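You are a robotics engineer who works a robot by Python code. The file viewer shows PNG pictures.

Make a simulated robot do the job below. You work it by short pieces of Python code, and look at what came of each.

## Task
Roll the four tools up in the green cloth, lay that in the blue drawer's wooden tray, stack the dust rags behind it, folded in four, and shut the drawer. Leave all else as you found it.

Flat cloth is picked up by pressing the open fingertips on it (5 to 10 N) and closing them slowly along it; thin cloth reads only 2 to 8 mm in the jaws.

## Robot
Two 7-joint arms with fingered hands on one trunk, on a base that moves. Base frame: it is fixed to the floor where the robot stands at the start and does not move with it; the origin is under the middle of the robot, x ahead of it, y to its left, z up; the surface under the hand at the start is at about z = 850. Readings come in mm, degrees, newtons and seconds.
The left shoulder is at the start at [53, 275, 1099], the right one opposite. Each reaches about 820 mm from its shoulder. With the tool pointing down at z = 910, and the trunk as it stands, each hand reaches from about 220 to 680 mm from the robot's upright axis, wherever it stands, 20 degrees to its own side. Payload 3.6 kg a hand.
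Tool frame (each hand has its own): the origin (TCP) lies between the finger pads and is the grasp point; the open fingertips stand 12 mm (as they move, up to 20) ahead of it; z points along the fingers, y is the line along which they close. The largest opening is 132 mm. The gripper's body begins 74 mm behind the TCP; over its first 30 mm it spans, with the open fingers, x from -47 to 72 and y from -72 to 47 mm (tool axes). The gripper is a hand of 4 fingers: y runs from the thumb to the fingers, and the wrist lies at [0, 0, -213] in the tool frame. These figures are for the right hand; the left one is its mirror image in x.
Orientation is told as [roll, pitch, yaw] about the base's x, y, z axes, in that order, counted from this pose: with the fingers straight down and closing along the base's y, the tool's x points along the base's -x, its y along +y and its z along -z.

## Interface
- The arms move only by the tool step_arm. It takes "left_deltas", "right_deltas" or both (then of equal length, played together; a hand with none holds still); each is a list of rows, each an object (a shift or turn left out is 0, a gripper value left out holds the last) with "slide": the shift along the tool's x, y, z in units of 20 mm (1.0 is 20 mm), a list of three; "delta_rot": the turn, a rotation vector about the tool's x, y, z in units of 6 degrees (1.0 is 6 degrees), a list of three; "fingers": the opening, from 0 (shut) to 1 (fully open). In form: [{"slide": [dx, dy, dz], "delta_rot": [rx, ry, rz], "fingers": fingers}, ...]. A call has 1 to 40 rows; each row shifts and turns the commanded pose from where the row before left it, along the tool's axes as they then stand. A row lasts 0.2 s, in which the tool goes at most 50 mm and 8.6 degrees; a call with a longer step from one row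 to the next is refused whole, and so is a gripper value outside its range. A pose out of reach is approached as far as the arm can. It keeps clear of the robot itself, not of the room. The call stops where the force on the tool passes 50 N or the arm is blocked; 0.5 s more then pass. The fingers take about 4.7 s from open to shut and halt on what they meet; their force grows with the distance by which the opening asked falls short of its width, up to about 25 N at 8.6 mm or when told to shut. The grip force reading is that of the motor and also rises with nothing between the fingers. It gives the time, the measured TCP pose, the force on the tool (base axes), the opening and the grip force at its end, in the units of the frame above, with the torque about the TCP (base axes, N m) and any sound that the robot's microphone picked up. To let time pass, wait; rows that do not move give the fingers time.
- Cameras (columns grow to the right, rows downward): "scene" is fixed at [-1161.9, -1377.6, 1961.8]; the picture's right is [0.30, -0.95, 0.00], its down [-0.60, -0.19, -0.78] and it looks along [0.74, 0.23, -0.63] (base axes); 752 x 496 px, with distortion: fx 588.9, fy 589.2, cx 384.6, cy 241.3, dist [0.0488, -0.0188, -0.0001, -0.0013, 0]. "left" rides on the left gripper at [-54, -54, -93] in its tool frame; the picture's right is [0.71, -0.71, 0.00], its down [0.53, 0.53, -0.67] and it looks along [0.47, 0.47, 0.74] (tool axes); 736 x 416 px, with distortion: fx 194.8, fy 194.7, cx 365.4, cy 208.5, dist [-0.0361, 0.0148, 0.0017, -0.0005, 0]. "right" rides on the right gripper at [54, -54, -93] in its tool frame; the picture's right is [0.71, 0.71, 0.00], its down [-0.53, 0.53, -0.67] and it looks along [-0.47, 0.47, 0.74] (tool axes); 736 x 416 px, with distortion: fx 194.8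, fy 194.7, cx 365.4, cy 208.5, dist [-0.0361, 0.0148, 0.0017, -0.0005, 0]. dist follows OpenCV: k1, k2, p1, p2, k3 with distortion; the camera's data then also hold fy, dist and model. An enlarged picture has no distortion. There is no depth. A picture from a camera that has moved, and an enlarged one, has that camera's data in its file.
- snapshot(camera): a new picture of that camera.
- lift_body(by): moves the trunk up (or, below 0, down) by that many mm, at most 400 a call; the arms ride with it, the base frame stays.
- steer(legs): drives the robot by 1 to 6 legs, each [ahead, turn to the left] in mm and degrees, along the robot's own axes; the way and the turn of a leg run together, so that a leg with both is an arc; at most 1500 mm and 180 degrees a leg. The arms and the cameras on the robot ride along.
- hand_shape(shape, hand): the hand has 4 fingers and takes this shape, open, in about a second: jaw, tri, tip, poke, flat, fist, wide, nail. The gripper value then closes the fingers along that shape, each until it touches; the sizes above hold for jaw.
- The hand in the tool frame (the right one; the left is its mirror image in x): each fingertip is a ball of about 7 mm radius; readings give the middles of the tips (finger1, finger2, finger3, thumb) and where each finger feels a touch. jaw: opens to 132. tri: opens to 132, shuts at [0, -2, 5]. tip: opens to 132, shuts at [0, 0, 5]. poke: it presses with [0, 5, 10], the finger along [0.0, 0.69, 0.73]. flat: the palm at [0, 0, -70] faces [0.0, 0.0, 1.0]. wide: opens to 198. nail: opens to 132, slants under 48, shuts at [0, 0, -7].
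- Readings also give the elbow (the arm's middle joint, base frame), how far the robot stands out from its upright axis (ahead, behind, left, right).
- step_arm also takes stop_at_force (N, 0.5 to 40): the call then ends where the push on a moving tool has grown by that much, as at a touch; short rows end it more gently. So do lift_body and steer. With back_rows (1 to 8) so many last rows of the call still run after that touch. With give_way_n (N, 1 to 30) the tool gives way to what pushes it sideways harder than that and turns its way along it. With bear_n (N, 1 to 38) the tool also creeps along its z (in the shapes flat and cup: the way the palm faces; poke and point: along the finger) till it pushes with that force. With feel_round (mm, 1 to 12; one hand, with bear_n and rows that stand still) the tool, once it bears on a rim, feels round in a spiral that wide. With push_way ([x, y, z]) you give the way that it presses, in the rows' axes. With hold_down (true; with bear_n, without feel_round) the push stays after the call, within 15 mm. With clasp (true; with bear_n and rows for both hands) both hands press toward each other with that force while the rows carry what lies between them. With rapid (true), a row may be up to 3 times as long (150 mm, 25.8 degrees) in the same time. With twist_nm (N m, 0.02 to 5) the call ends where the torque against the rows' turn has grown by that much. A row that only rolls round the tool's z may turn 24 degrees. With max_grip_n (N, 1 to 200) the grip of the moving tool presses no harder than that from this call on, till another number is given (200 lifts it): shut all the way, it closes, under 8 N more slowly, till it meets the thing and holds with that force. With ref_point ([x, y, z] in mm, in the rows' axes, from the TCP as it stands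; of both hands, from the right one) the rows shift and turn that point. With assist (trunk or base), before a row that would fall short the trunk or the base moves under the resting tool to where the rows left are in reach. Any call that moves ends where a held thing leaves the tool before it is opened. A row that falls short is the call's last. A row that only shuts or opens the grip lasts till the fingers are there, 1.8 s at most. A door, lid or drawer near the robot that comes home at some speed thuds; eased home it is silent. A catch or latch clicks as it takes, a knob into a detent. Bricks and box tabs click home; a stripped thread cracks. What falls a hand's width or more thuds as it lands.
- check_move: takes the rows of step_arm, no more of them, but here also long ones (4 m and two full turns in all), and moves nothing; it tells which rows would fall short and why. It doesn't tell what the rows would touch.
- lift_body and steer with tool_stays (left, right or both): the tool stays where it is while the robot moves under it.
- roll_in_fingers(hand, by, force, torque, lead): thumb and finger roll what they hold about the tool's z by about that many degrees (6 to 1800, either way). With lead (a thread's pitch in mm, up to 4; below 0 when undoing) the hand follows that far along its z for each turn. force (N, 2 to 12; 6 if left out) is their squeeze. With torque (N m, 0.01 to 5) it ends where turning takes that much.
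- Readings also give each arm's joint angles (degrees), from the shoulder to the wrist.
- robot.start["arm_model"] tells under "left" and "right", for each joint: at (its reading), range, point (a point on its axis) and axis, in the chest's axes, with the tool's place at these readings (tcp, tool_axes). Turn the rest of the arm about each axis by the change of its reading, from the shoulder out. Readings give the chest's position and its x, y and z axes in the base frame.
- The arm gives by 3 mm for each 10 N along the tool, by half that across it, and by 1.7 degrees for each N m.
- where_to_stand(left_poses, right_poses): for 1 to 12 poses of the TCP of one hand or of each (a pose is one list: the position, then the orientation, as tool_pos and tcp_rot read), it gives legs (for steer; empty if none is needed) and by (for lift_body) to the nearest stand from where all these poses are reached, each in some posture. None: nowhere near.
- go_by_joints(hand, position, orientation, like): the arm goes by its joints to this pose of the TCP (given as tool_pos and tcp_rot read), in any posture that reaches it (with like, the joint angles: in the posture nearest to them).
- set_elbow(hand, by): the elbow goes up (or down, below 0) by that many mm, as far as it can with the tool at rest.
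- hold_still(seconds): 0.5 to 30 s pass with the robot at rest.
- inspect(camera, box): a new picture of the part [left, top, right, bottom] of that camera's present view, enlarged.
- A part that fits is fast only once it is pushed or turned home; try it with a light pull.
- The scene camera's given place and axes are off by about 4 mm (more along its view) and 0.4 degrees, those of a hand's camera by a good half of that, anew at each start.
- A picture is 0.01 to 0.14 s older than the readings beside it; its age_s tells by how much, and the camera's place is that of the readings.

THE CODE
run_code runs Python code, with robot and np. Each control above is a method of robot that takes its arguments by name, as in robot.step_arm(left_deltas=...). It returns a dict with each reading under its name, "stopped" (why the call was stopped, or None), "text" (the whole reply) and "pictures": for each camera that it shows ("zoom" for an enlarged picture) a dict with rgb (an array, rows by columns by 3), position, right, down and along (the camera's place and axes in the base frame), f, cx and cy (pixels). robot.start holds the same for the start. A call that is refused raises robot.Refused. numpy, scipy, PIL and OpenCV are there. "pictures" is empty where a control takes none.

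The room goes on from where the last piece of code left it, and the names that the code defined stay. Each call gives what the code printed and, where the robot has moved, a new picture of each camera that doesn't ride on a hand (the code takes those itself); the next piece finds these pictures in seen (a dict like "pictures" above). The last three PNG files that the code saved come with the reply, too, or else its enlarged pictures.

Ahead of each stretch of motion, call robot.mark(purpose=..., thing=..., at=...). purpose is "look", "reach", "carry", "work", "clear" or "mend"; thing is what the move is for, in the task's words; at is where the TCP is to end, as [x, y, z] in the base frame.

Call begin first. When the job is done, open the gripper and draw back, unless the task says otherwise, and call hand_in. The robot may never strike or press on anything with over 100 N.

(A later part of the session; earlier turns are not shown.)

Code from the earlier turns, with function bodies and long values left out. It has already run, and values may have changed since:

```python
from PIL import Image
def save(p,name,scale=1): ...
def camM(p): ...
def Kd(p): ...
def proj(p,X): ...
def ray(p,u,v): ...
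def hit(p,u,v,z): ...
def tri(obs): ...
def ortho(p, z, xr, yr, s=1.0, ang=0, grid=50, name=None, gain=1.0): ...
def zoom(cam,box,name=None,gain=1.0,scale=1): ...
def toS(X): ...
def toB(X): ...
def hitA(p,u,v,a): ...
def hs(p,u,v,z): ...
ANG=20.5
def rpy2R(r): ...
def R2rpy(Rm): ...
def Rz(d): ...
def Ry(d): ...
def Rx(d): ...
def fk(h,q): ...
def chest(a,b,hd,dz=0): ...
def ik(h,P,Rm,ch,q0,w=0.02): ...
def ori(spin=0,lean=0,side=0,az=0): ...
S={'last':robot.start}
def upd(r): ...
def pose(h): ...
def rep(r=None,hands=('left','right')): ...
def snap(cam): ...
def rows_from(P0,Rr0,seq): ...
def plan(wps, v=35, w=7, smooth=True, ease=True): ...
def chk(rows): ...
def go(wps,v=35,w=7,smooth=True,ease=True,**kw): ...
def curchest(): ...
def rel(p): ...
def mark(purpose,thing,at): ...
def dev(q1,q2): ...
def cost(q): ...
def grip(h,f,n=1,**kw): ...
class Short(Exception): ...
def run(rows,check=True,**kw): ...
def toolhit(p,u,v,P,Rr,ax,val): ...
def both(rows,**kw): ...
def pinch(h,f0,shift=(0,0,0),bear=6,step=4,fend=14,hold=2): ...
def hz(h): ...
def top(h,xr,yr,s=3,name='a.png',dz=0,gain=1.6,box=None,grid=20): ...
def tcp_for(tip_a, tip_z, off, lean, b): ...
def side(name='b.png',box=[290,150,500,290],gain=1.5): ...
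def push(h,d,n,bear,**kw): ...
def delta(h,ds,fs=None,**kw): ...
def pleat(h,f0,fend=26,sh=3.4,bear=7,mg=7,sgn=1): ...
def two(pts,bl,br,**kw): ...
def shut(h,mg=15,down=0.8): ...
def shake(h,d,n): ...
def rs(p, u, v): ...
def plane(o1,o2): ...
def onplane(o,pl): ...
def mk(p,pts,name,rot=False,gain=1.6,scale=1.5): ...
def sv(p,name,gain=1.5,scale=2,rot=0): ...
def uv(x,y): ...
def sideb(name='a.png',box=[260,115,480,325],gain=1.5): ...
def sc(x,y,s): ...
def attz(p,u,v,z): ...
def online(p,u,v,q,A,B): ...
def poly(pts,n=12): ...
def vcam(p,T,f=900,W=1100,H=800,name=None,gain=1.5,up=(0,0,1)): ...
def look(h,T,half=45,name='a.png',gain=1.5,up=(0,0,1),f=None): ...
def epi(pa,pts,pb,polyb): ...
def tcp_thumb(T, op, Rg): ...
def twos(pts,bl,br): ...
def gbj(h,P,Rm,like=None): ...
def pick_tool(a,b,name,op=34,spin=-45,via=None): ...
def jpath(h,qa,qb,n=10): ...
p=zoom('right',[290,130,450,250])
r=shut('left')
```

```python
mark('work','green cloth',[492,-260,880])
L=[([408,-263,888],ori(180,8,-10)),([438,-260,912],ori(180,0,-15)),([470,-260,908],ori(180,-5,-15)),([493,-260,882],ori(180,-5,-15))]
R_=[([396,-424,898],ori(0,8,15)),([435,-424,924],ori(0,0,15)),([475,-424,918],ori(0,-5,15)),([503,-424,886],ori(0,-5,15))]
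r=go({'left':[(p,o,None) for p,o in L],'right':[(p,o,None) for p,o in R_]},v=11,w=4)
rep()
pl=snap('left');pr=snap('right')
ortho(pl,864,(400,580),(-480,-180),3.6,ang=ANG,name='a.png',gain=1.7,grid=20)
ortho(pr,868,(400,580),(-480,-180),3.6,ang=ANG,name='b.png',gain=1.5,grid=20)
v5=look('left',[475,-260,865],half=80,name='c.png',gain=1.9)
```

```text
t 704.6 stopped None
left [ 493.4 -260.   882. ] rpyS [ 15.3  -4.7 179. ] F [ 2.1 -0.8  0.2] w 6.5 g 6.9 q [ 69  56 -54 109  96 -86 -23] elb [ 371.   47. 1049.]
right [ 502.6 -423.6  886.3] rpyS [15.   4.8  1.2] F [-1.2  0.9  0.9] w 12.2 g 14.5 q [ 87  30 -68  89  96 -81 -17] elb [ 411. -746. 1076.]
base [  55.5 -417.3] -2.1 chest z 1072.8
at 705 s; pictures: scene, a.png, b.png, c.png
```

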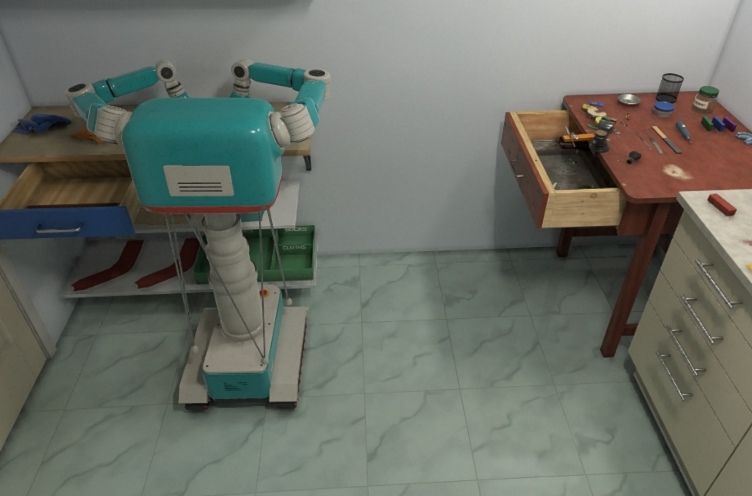

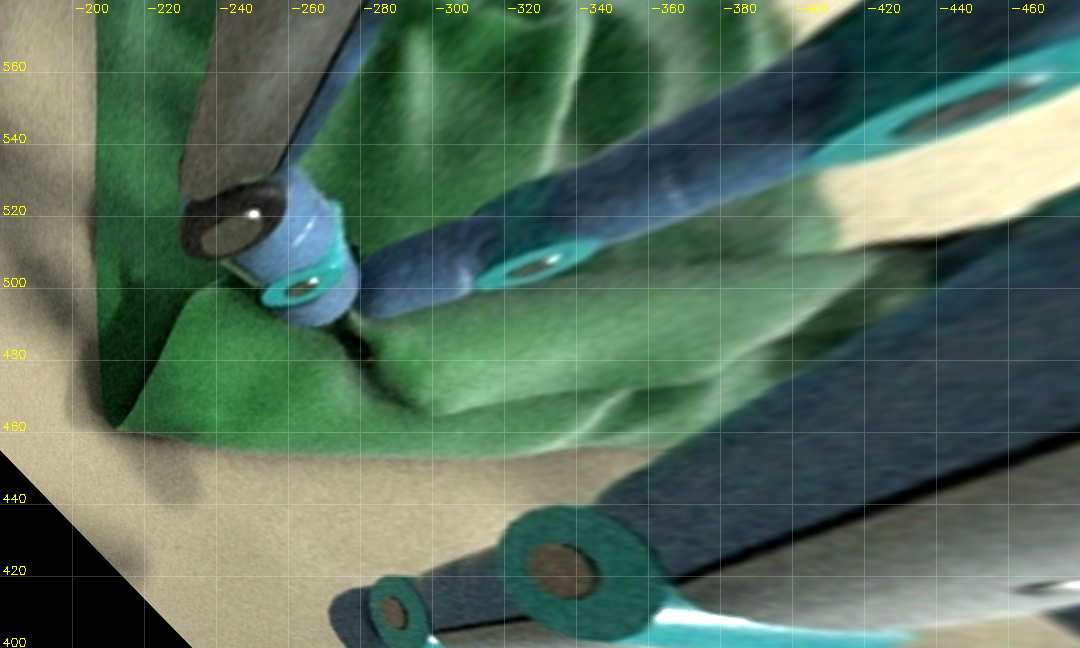

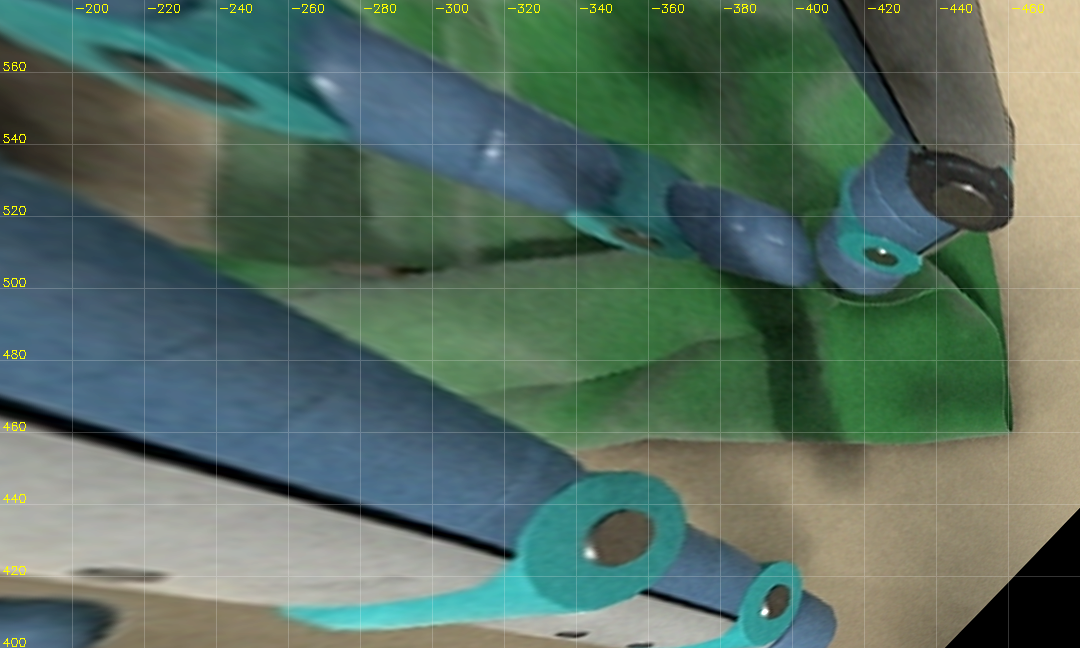

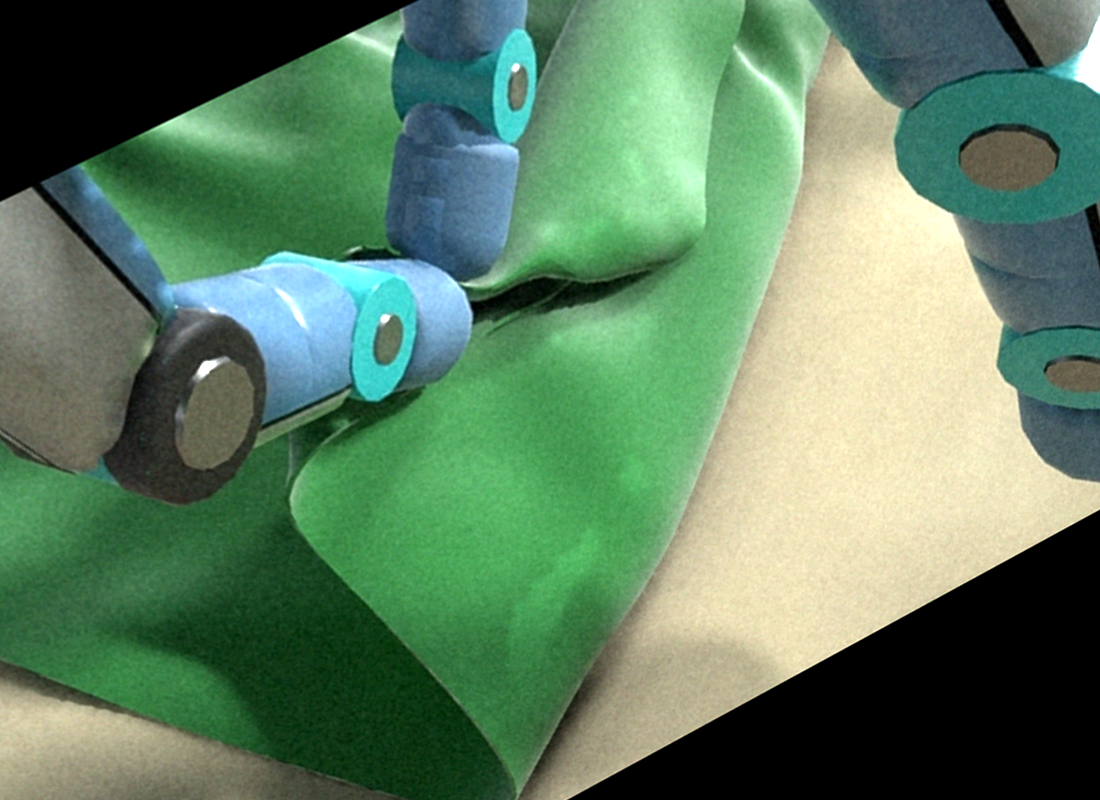

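```python
r=go({'left':[([498,-260,879],None,None)],'right':[([508,-425,880],None,None)]},v=6,ease=False)
mark('clear','green cloth',[500,-225,925])
r=both([{'fingers':26/132}])
r=go({'left':[([500,-240,881],None,36),([500,-225,905],None,44),([480,-215,950],ori(180,0,-12),44)],
      'right':[([510,-440,884],None,36),([505,-450,910],None,44),([470,-440,950],ori(0,0,10),50)]},v=[7,14,22])
rep()
pl=snap('left');pr=snap('right')
ortho(pl,866,(420,680),(-480,-180),3.6,ang=ANG,name='a.png',gain=1.7,grid=20)
ortho(pr,870,(420,680),(-480,-180),3.6,ang=ANG,name='b.png',gain=1.5,grid=20)
v5=look('left',[475,-290,865],half=60,name='c.png',gain=1.9)
```

```text
t 709.1 stopped None
left [ 480.  -214.9  949.6] rpyS [  11.9    0.  -179.9] F [ 2.  -0.2  0.2] w 42.1 g 0.2 q [ 73  66 -49 116 101 -92 -21] elb [ 347.   77. 1092.]
right [ 469.6 -440.5  949.8] rpyS [10.  -0.1  0. ] F [-0.7  0.7  1.2] w 47.9 g 0.1 q [ 94  34 -66 100  98 -86  -6] elb [ 408. -758. 1126.]
base [  55.5 -417.3] -2.1 chest z 1073.9
at 709 s; pictures: scene, a.png, b.png, c.png
```

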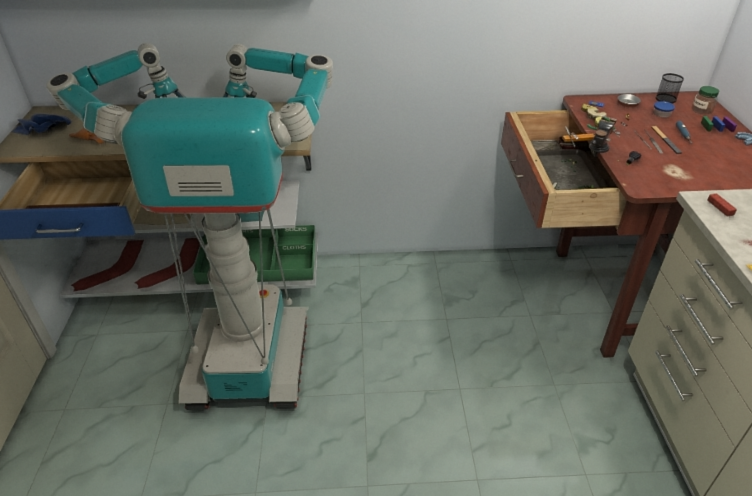

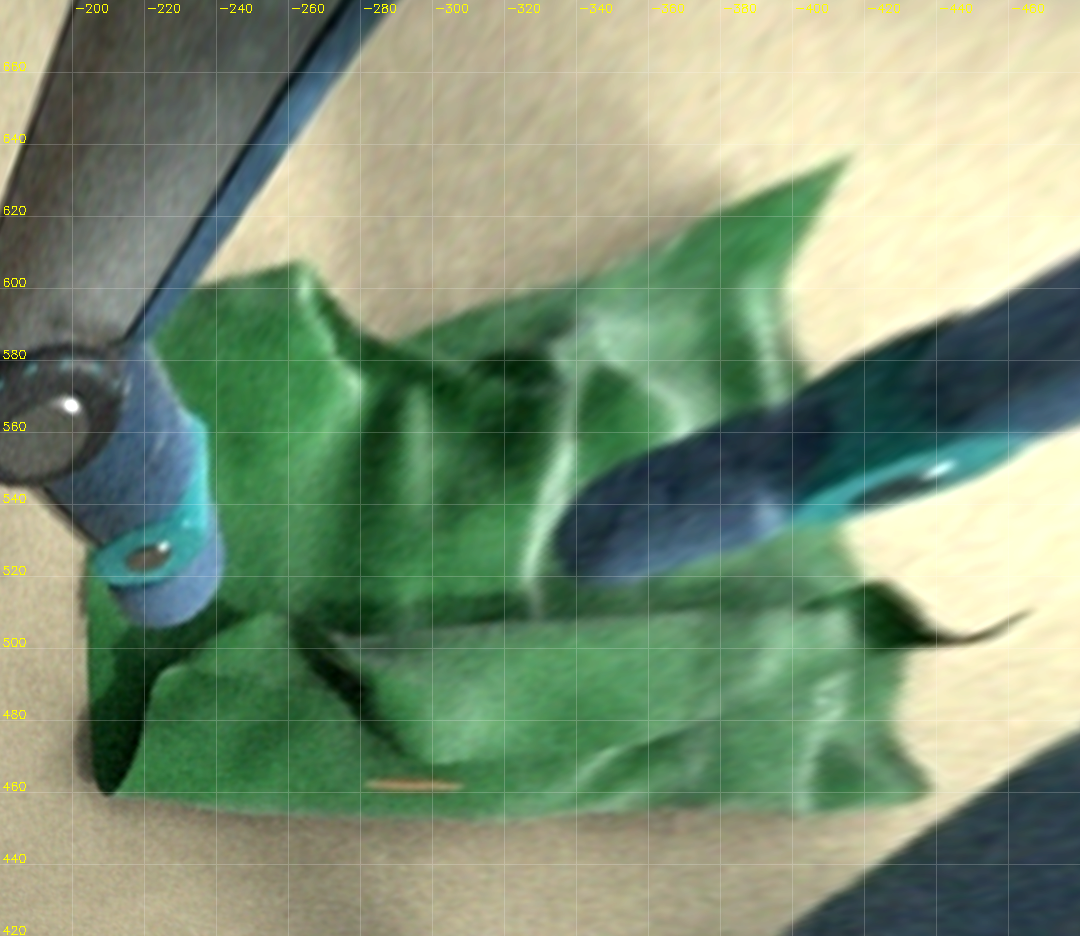

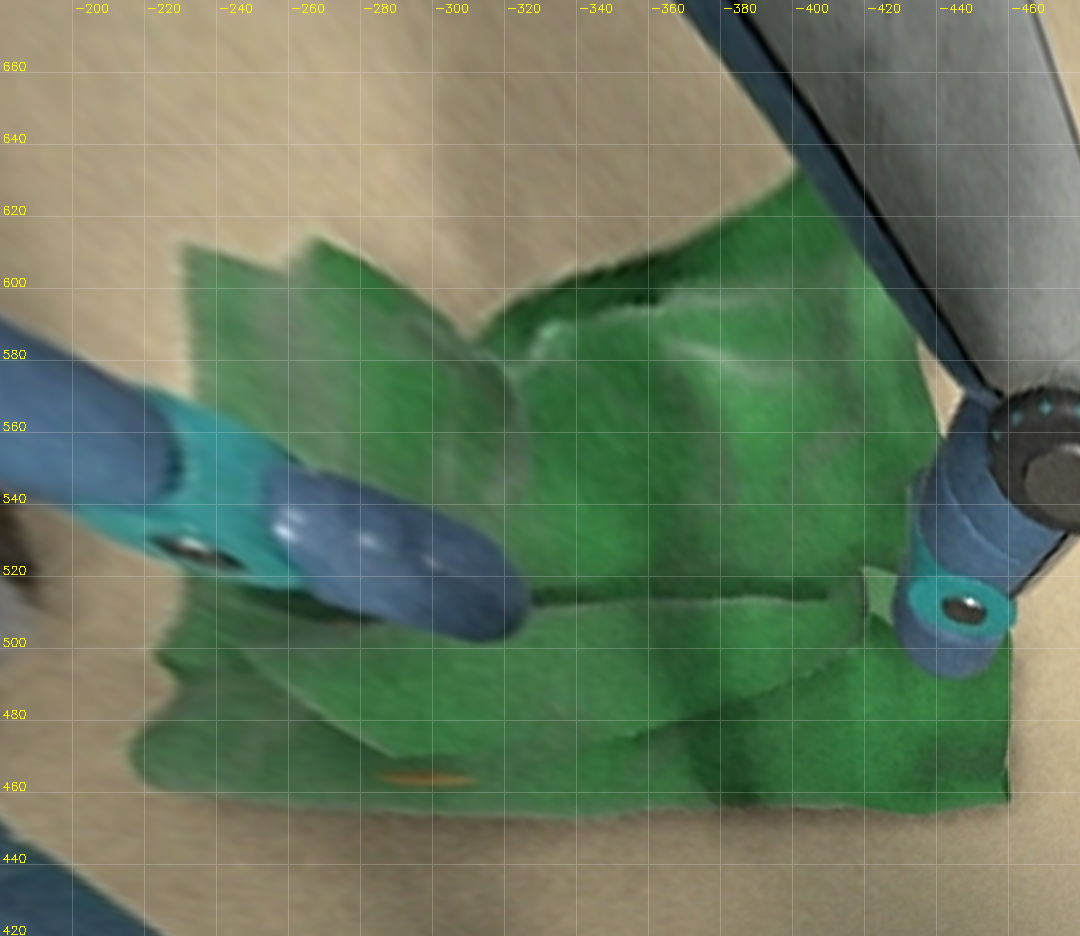

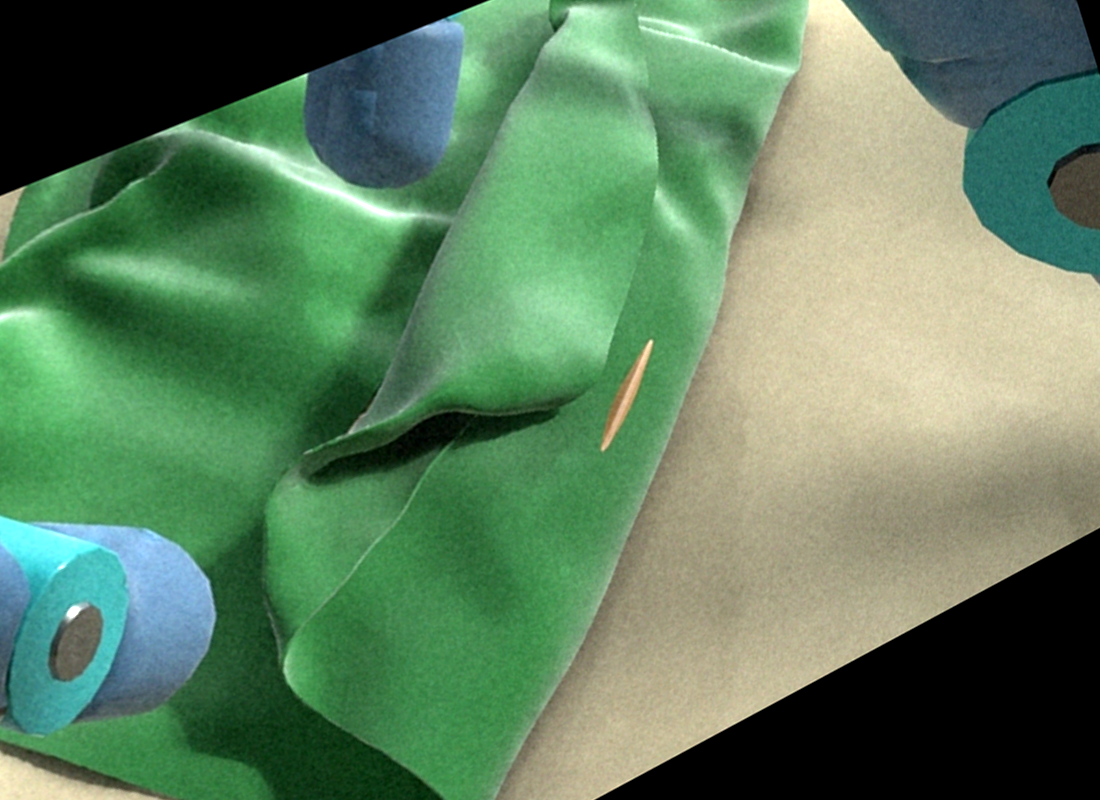

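```python
for q in [(603,372),(560,405),(440,412),(310,470)]: print(q,[hs(v5,*q,z).round() for z in (866,872,878)])
mark('work','green cloth',[478,-283,878])
r=go({'left':[([478,-270,910],ori(180,8),38),([478,-283,886],ori(180,8),38)],'right':[([520,-450,950],None,48),([570,-440,945],ori(0,5,10),48)]},v=16,w=4)
r=delta('left',[[0,0,-2]]*6,stop_at_force=1.5)
rep(hands=['left'])
v5=look('left',[478,-285,870],half=70,name='c.png',gain=1.9)
```

```text
(603, 372) [array([ 468., -298.,  866.]), array([ 466., -293.,  872.]), array([ 465., -287.,  878.])]
(560, 405) [array([ 473., -289.,  866.]), array([ 471., -283.,  872.]), array([ 469., -278.,  878.])]
(440, 412) [array([ 492., -280.,  866.]), array([ 489., -275.,  872.]), array([ 487., -271.,  878.])]
(310, 470) [array([ 507., -262.,  866.]), array([ 504., -257.,  872.]), array([ 501., -253.,  878.])]
t 712.9 stopped None
left [ 477.1 -282.9  874. ] rpyS [  0.2   7.9 179.8] F [ 2.  -0.2  0.3] w 39.2 g 0.1 q [ 77  49 -64 119  80 -94  -4] elb [ 400.    3. 1065.]
base [  55.5 -417.3] -2.1 chest z 1072.7
at 713 s; pictures: scene, c.png
```

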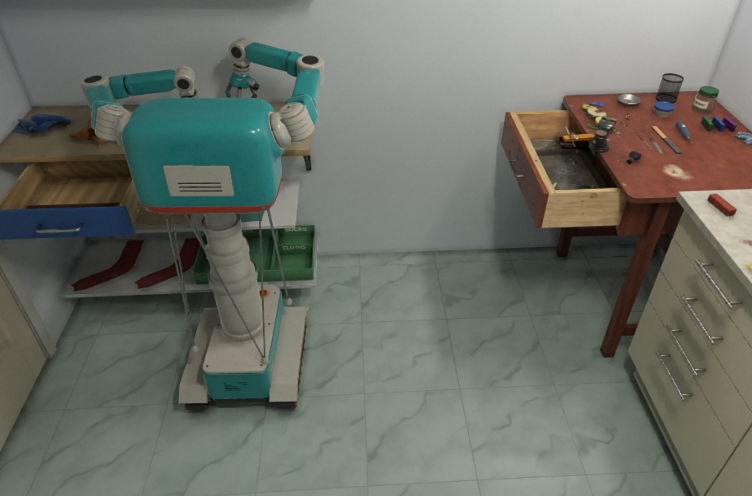

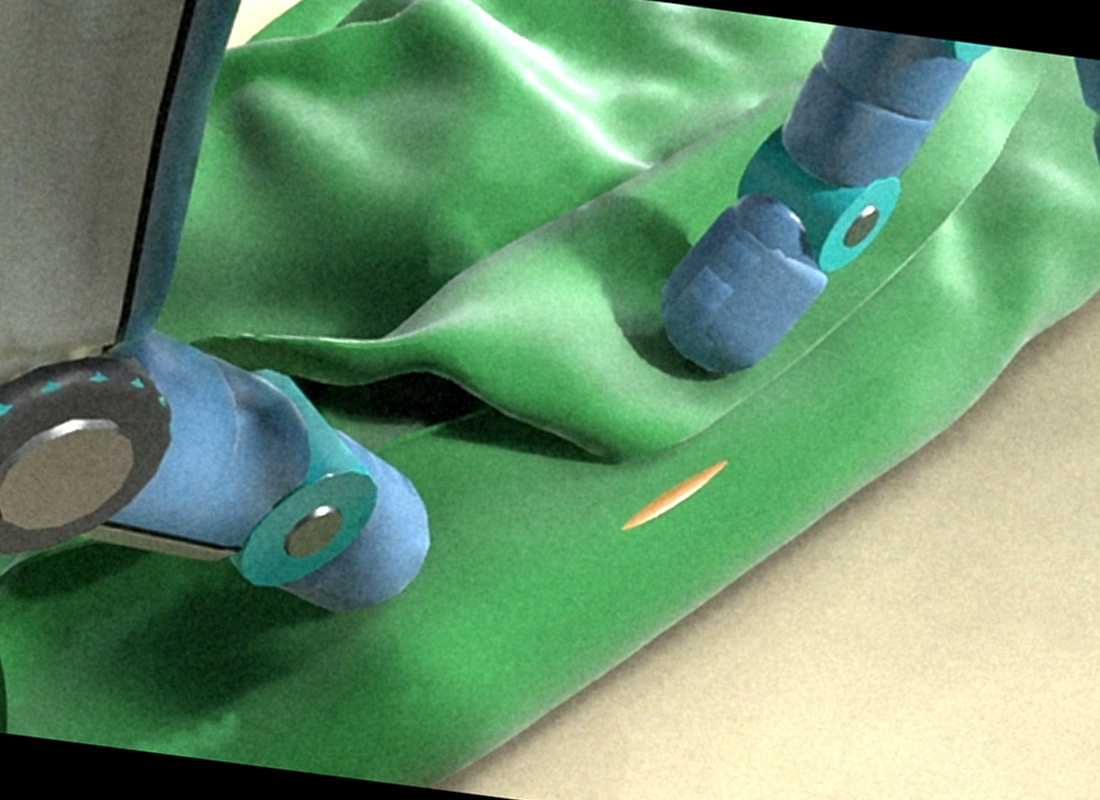

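```python
import inspect as _i
rep()
```

```text
t 712.9 stopped None
left [ 477.1 -282.9  874. ] rpyS [  0.2   7.9 179.8] F [ 2.  -0.2  0.3] w 39.2 g 0.1 q [ 77  49 -64 119  80 -94  -4] elb [ 400.    3. 1065.]
right [ 570.4 -439.8  944.9] rpyS [10.2 -4.5 -0.9] F [-0.8  0.5  1.2] w 47.2 g 0.2 q [ 96  29 -69  78  94 -85 -23] elb [ 412. -728. 1125.]
base [  55.5 -417.3] -2.1 chest z 1072.7
at 713 s; pictures: none, as the robot has not moved
```

```python
import dis
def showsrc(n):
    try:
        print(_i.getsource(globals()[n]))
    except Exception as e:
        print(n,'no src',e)
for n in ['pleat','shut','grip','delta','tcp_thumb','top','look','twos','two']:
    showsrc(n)
top('left',(400,700),(-520,-120),s=2.5,name='a.png')
top('right',(400,700),(-520,-120),s=2.5,name='b.png')
p=snap('scene'); sv(p,'c.png',gain=1.2,scale=2)
```

```text
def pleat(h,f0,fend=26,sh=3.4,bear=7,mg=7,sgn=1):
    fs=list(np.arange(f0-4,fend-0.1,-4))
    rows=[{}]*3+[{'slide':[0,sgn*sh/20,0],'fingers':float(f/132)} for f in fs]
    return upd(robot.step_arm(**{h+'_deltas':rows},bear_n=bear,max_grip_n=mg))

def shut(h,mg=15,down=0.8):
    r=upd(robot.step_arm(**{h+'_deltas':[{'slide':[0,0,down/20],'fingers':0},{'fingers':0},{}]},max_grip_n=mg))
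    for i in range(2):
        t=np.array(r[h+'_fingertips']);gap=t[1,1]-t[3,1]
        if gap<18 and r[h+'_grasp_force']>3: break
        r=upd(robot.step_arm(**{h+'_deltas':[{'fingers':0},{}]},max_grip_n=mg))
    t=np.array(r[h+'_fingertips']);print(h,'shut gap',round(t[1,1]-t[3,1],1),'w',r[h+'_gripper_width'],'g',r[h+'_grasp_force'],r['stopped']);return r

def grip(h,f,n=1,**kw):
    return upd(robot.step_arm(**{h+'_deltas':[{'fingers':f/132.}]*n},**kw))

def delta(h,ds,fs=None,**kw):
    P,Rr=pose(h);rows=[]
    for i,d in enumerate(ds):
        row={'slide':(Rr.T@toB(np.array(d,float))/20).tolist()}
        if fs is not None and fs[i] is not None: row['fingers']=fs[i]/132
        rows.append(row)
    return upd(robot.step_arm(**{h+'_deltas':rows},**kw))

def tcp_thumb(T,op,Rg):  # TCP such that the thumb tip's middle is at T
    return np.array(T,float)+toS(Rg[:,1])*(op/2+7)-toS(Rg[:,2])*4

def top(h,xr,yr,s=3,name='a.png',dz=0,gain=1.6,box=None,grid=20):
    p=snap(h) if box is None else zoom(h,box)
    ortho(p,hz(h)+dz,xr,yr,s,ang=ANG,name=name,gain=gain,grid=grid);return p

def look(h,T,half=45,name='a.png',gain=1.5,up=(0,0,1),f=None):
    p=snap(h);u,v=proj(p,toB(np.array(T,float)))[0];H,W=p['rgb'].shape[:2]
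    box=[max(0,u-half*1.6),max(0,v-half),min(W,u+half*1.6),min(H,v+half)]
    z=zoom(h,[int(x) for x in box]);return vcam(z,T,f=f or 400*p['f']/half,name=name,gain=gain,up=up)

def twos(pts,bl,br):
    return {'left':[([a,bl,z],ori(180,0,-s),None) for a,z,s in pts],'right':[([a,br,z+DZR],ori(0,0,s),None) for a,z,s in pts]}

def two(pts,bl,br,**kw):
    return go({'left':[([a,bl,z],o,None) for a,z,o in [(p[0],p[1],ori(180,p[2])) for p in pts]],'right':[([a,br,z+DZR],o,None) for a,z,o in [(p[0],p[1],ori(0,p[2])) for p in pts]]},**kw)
at 713 s; pictures: a.png, b.png, c.png
```

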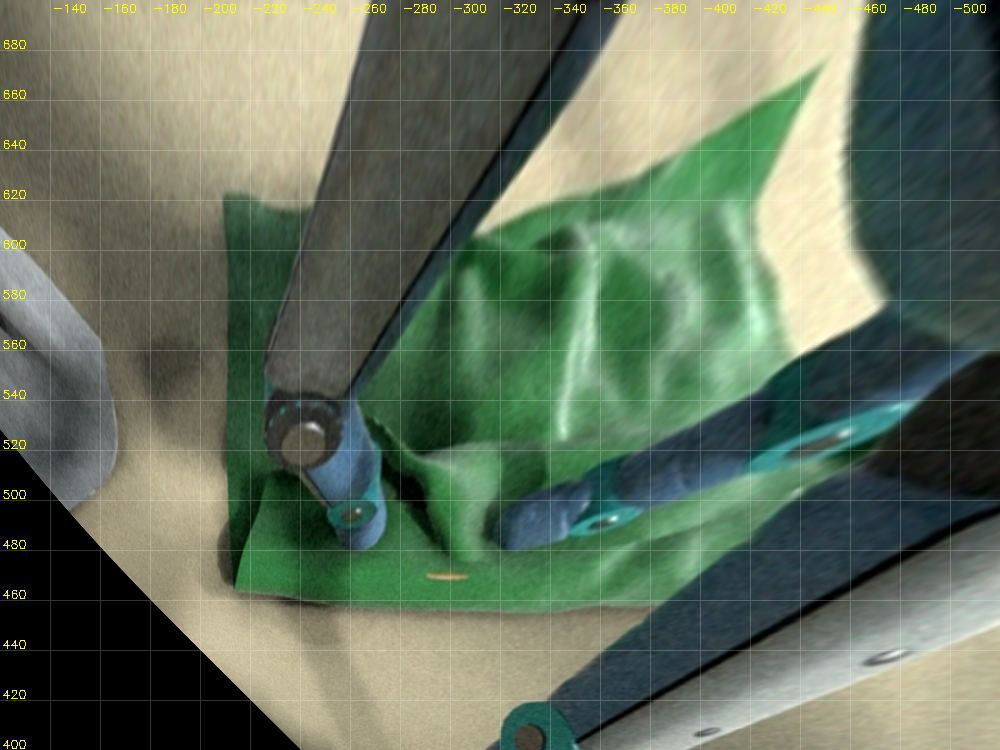

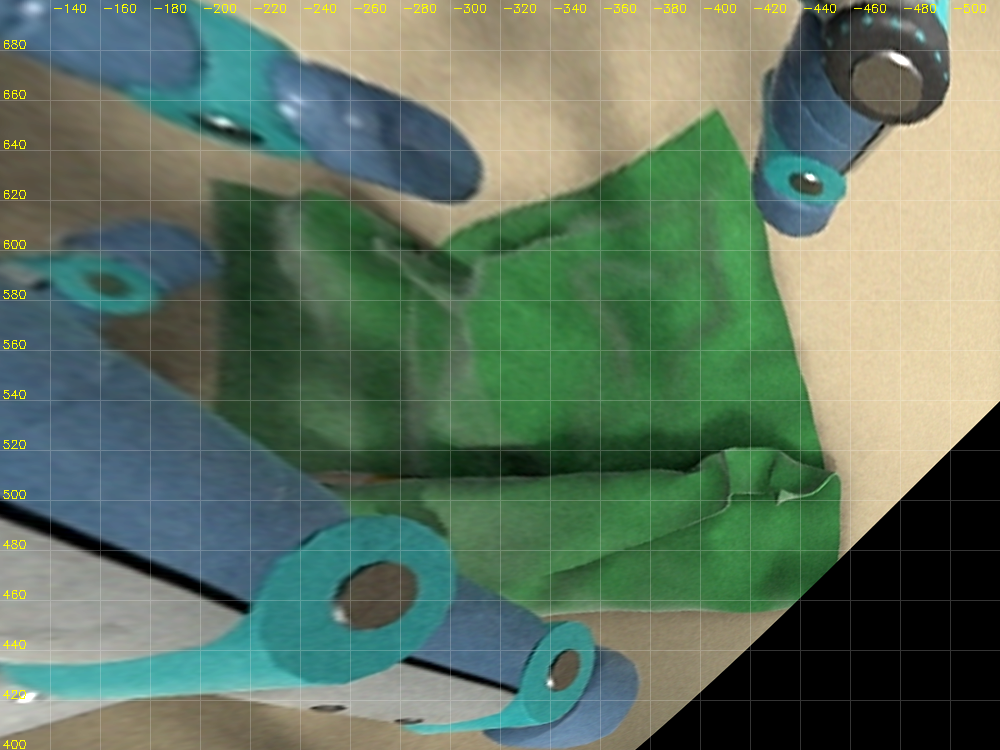

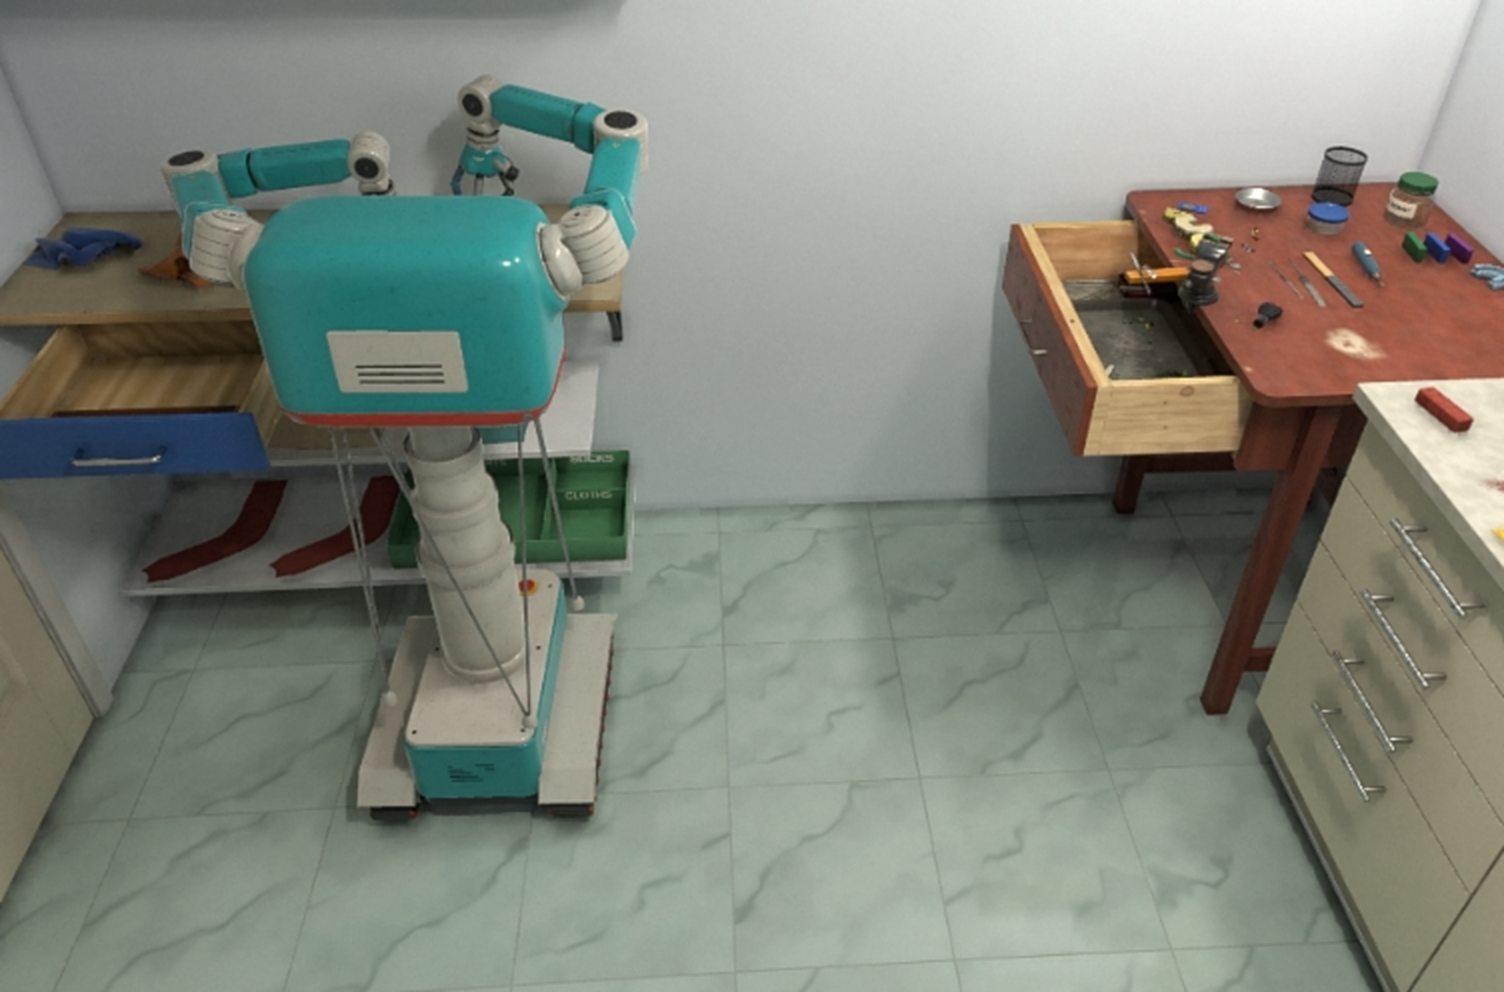

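```python
look('left',[480,-283,868],half=45,name='a.png',gain=1.6)
look('right',[480,-310,865],half=45,name='b.png',gain=1.6)
r=S['last'];print(r['left_fingertips'])
```

```text
[[-97.0, 0.1, -9.4], [-0.1, 26.4, 4.3], [96.4, -0.1, -9.7], [-0.3, -25.9, 5.3]]
at 713 s; pictures: a.png, b.png
```

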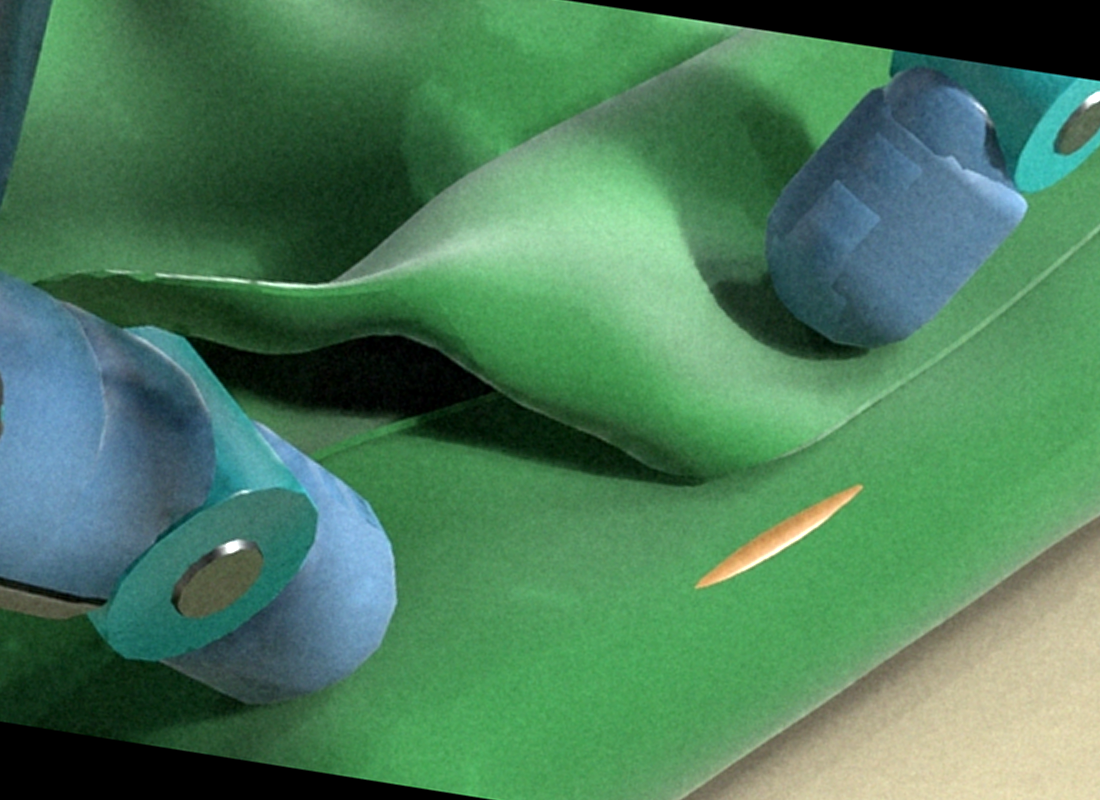

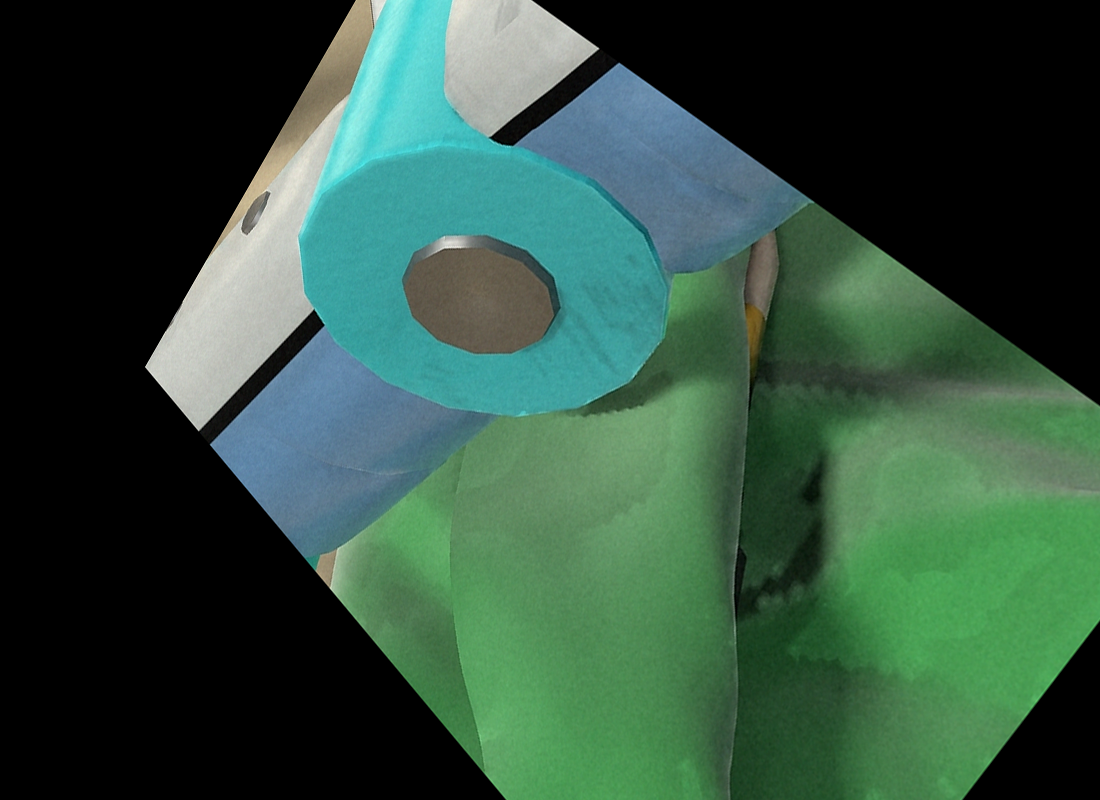

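```python
mark('reach','green cloth flap',[477,-283,872])
r=delta('left',[[0,0,-1.5],[0,0,-0.5],[0,0,0],[0,0,0]],[36,31,26,22],max_grip_n=7)
rep(hands=('left',))
r=shut('left',mg=10,down=0)
rep(hands=('left',))
look('left',[480,-283,868],half=45,name='a.png',gain=1.6)
```

```text
t 714.2 stopped None
left [ 477.1 -282.8  872.4] rpyS [  0.2   7.9 179.8] F [ 2.  -0.1  0.2] w 24.8 g 6.7 q [ 77  49 -64 119  80 -94  -4] elb [ 399.    3. 1064.]
base [  55.5 -417.3] -2.1 chest z 1072.7
left shut gap 12.1 w 12.2 g 9.9 None
t 715.3 stopped None
left [ 477.1 -282.8  872.4] rpyS [  0.2   7.9 179.8] F [ 2.  -0.2  0.4] w 12.2 g 9.9 q [ 77  49 -64 119  80 -94  -4] elb [ 399.    3. 1064.]
base [  55.5 -417.3] -2.1 chest z 1072.7
at 715 s; pictures: scene, a.png
```

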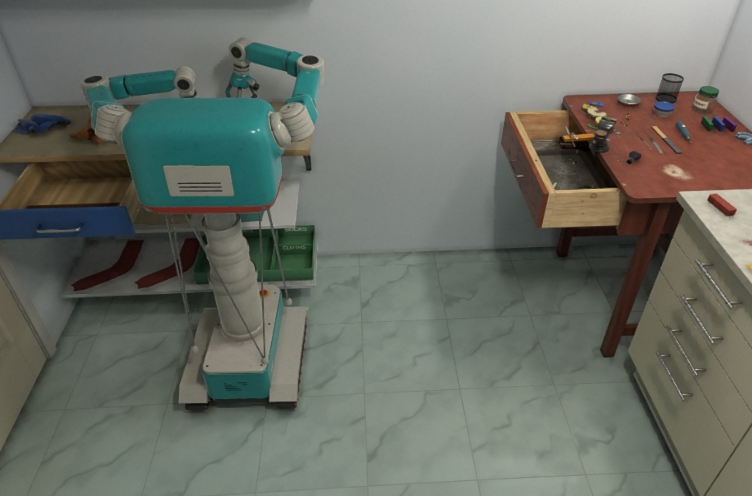

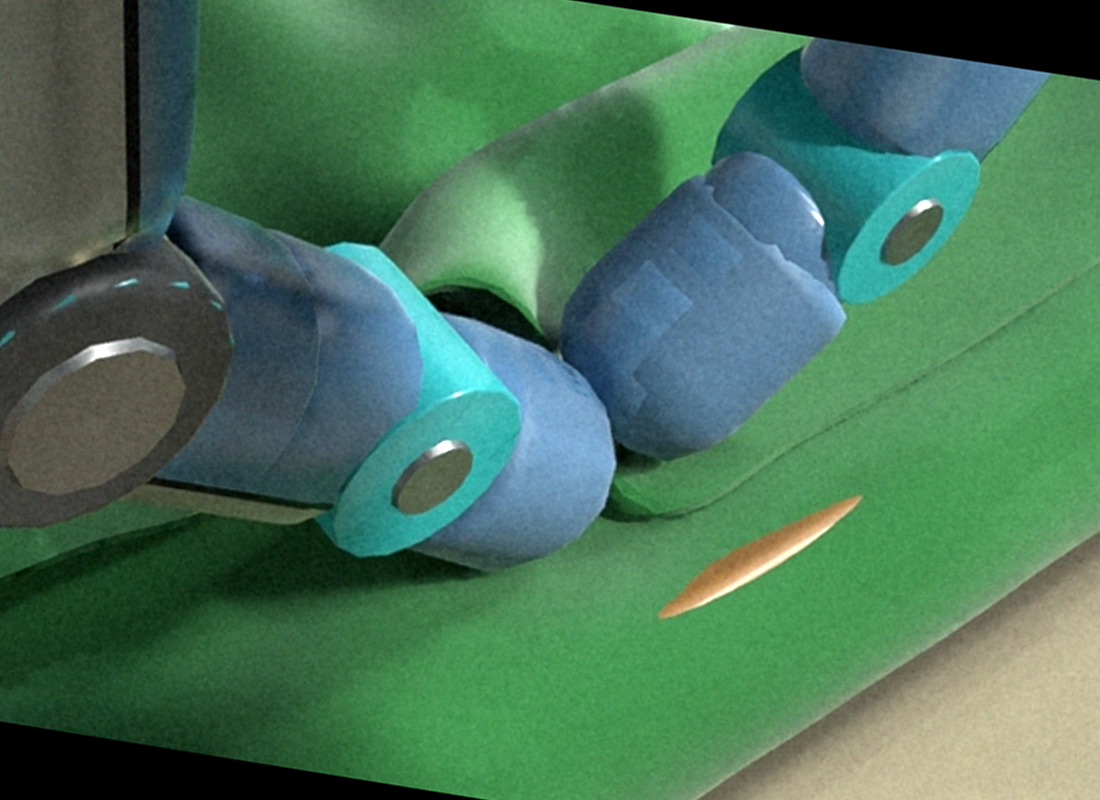

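```python
mark('work','green cloth flap',[536,-287,869])
r=go({'left':[([484,-284,888],None,None),([505,-286,893],None,None),([527,-287,882],None,None),([536,-287,870],None,None)]},v=14)
rep(hands=('left',))
top('left',(400,700),(-520,-120),s=2.5,name='a.png',dz=10)
top('right',(400,700),(-520,-120),s=2.5,name='b.png',dz=10)
```

```text
t 717.2 stopped None
left [ 535.9 -287.5  870.2] rpyS [  0.1   7.9 179.8] F [ 2.2 -0.4  0.1] w 10.4 g 9.9 q [ 78  46 -64 105  79 -92 -14] elb [ 408.  -15. 1064.]
base [  55.5 -417.3] -2.1 chest z 1072.7
at 717 s; pictures: scene, a.png, b.png
```

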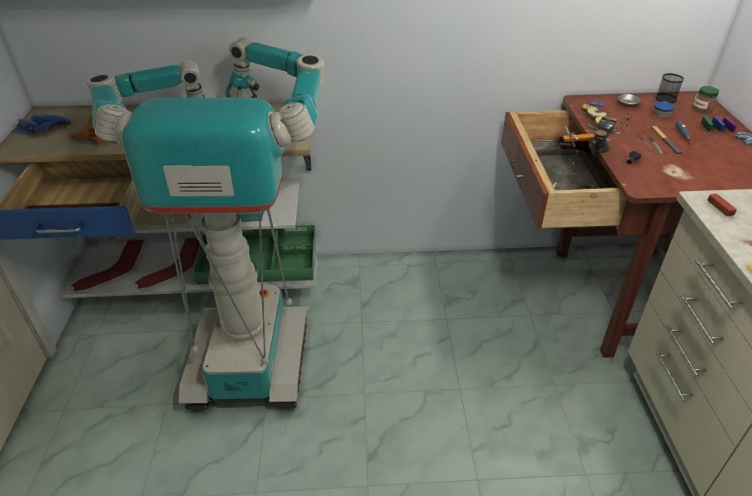

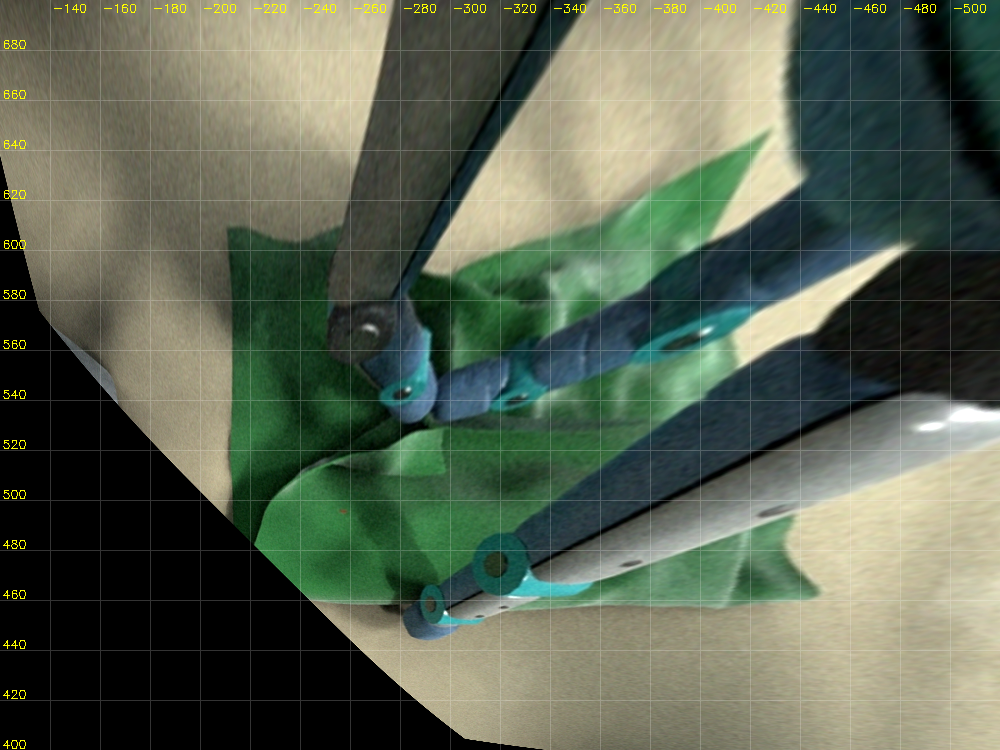

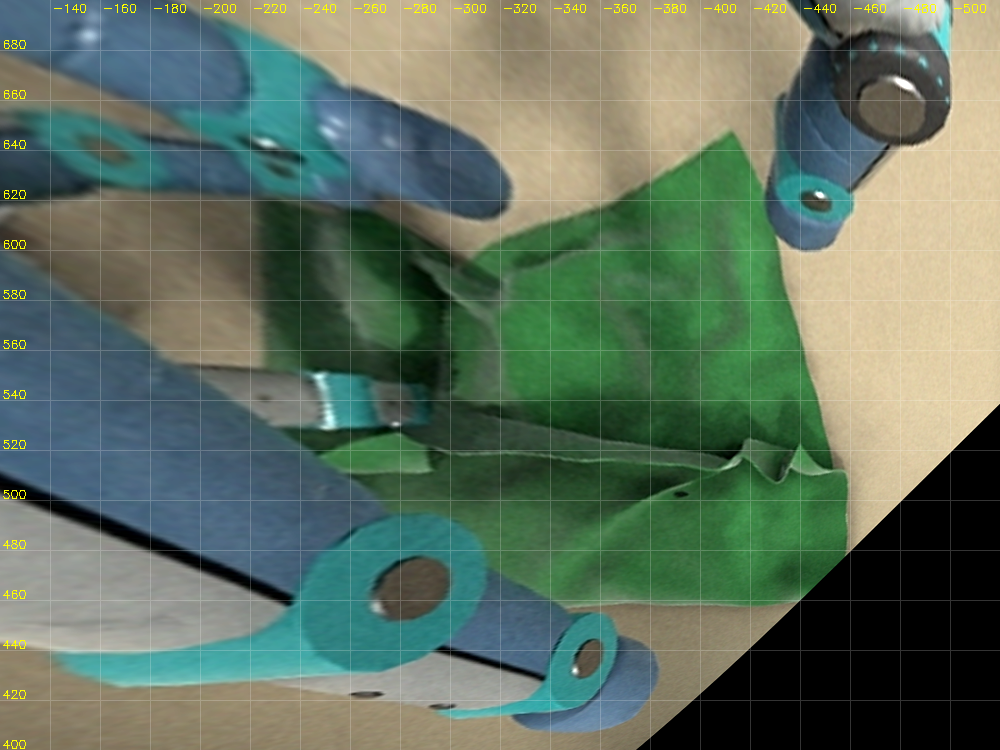

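```python
look('left',[510,-270,865],half=60,name='a.png',gain=1.6)
look('right',[510,-340,865],half=60,name='b.png',gain=1.6)
```

```text
at 717 s; pictures: a.png, b.png
```

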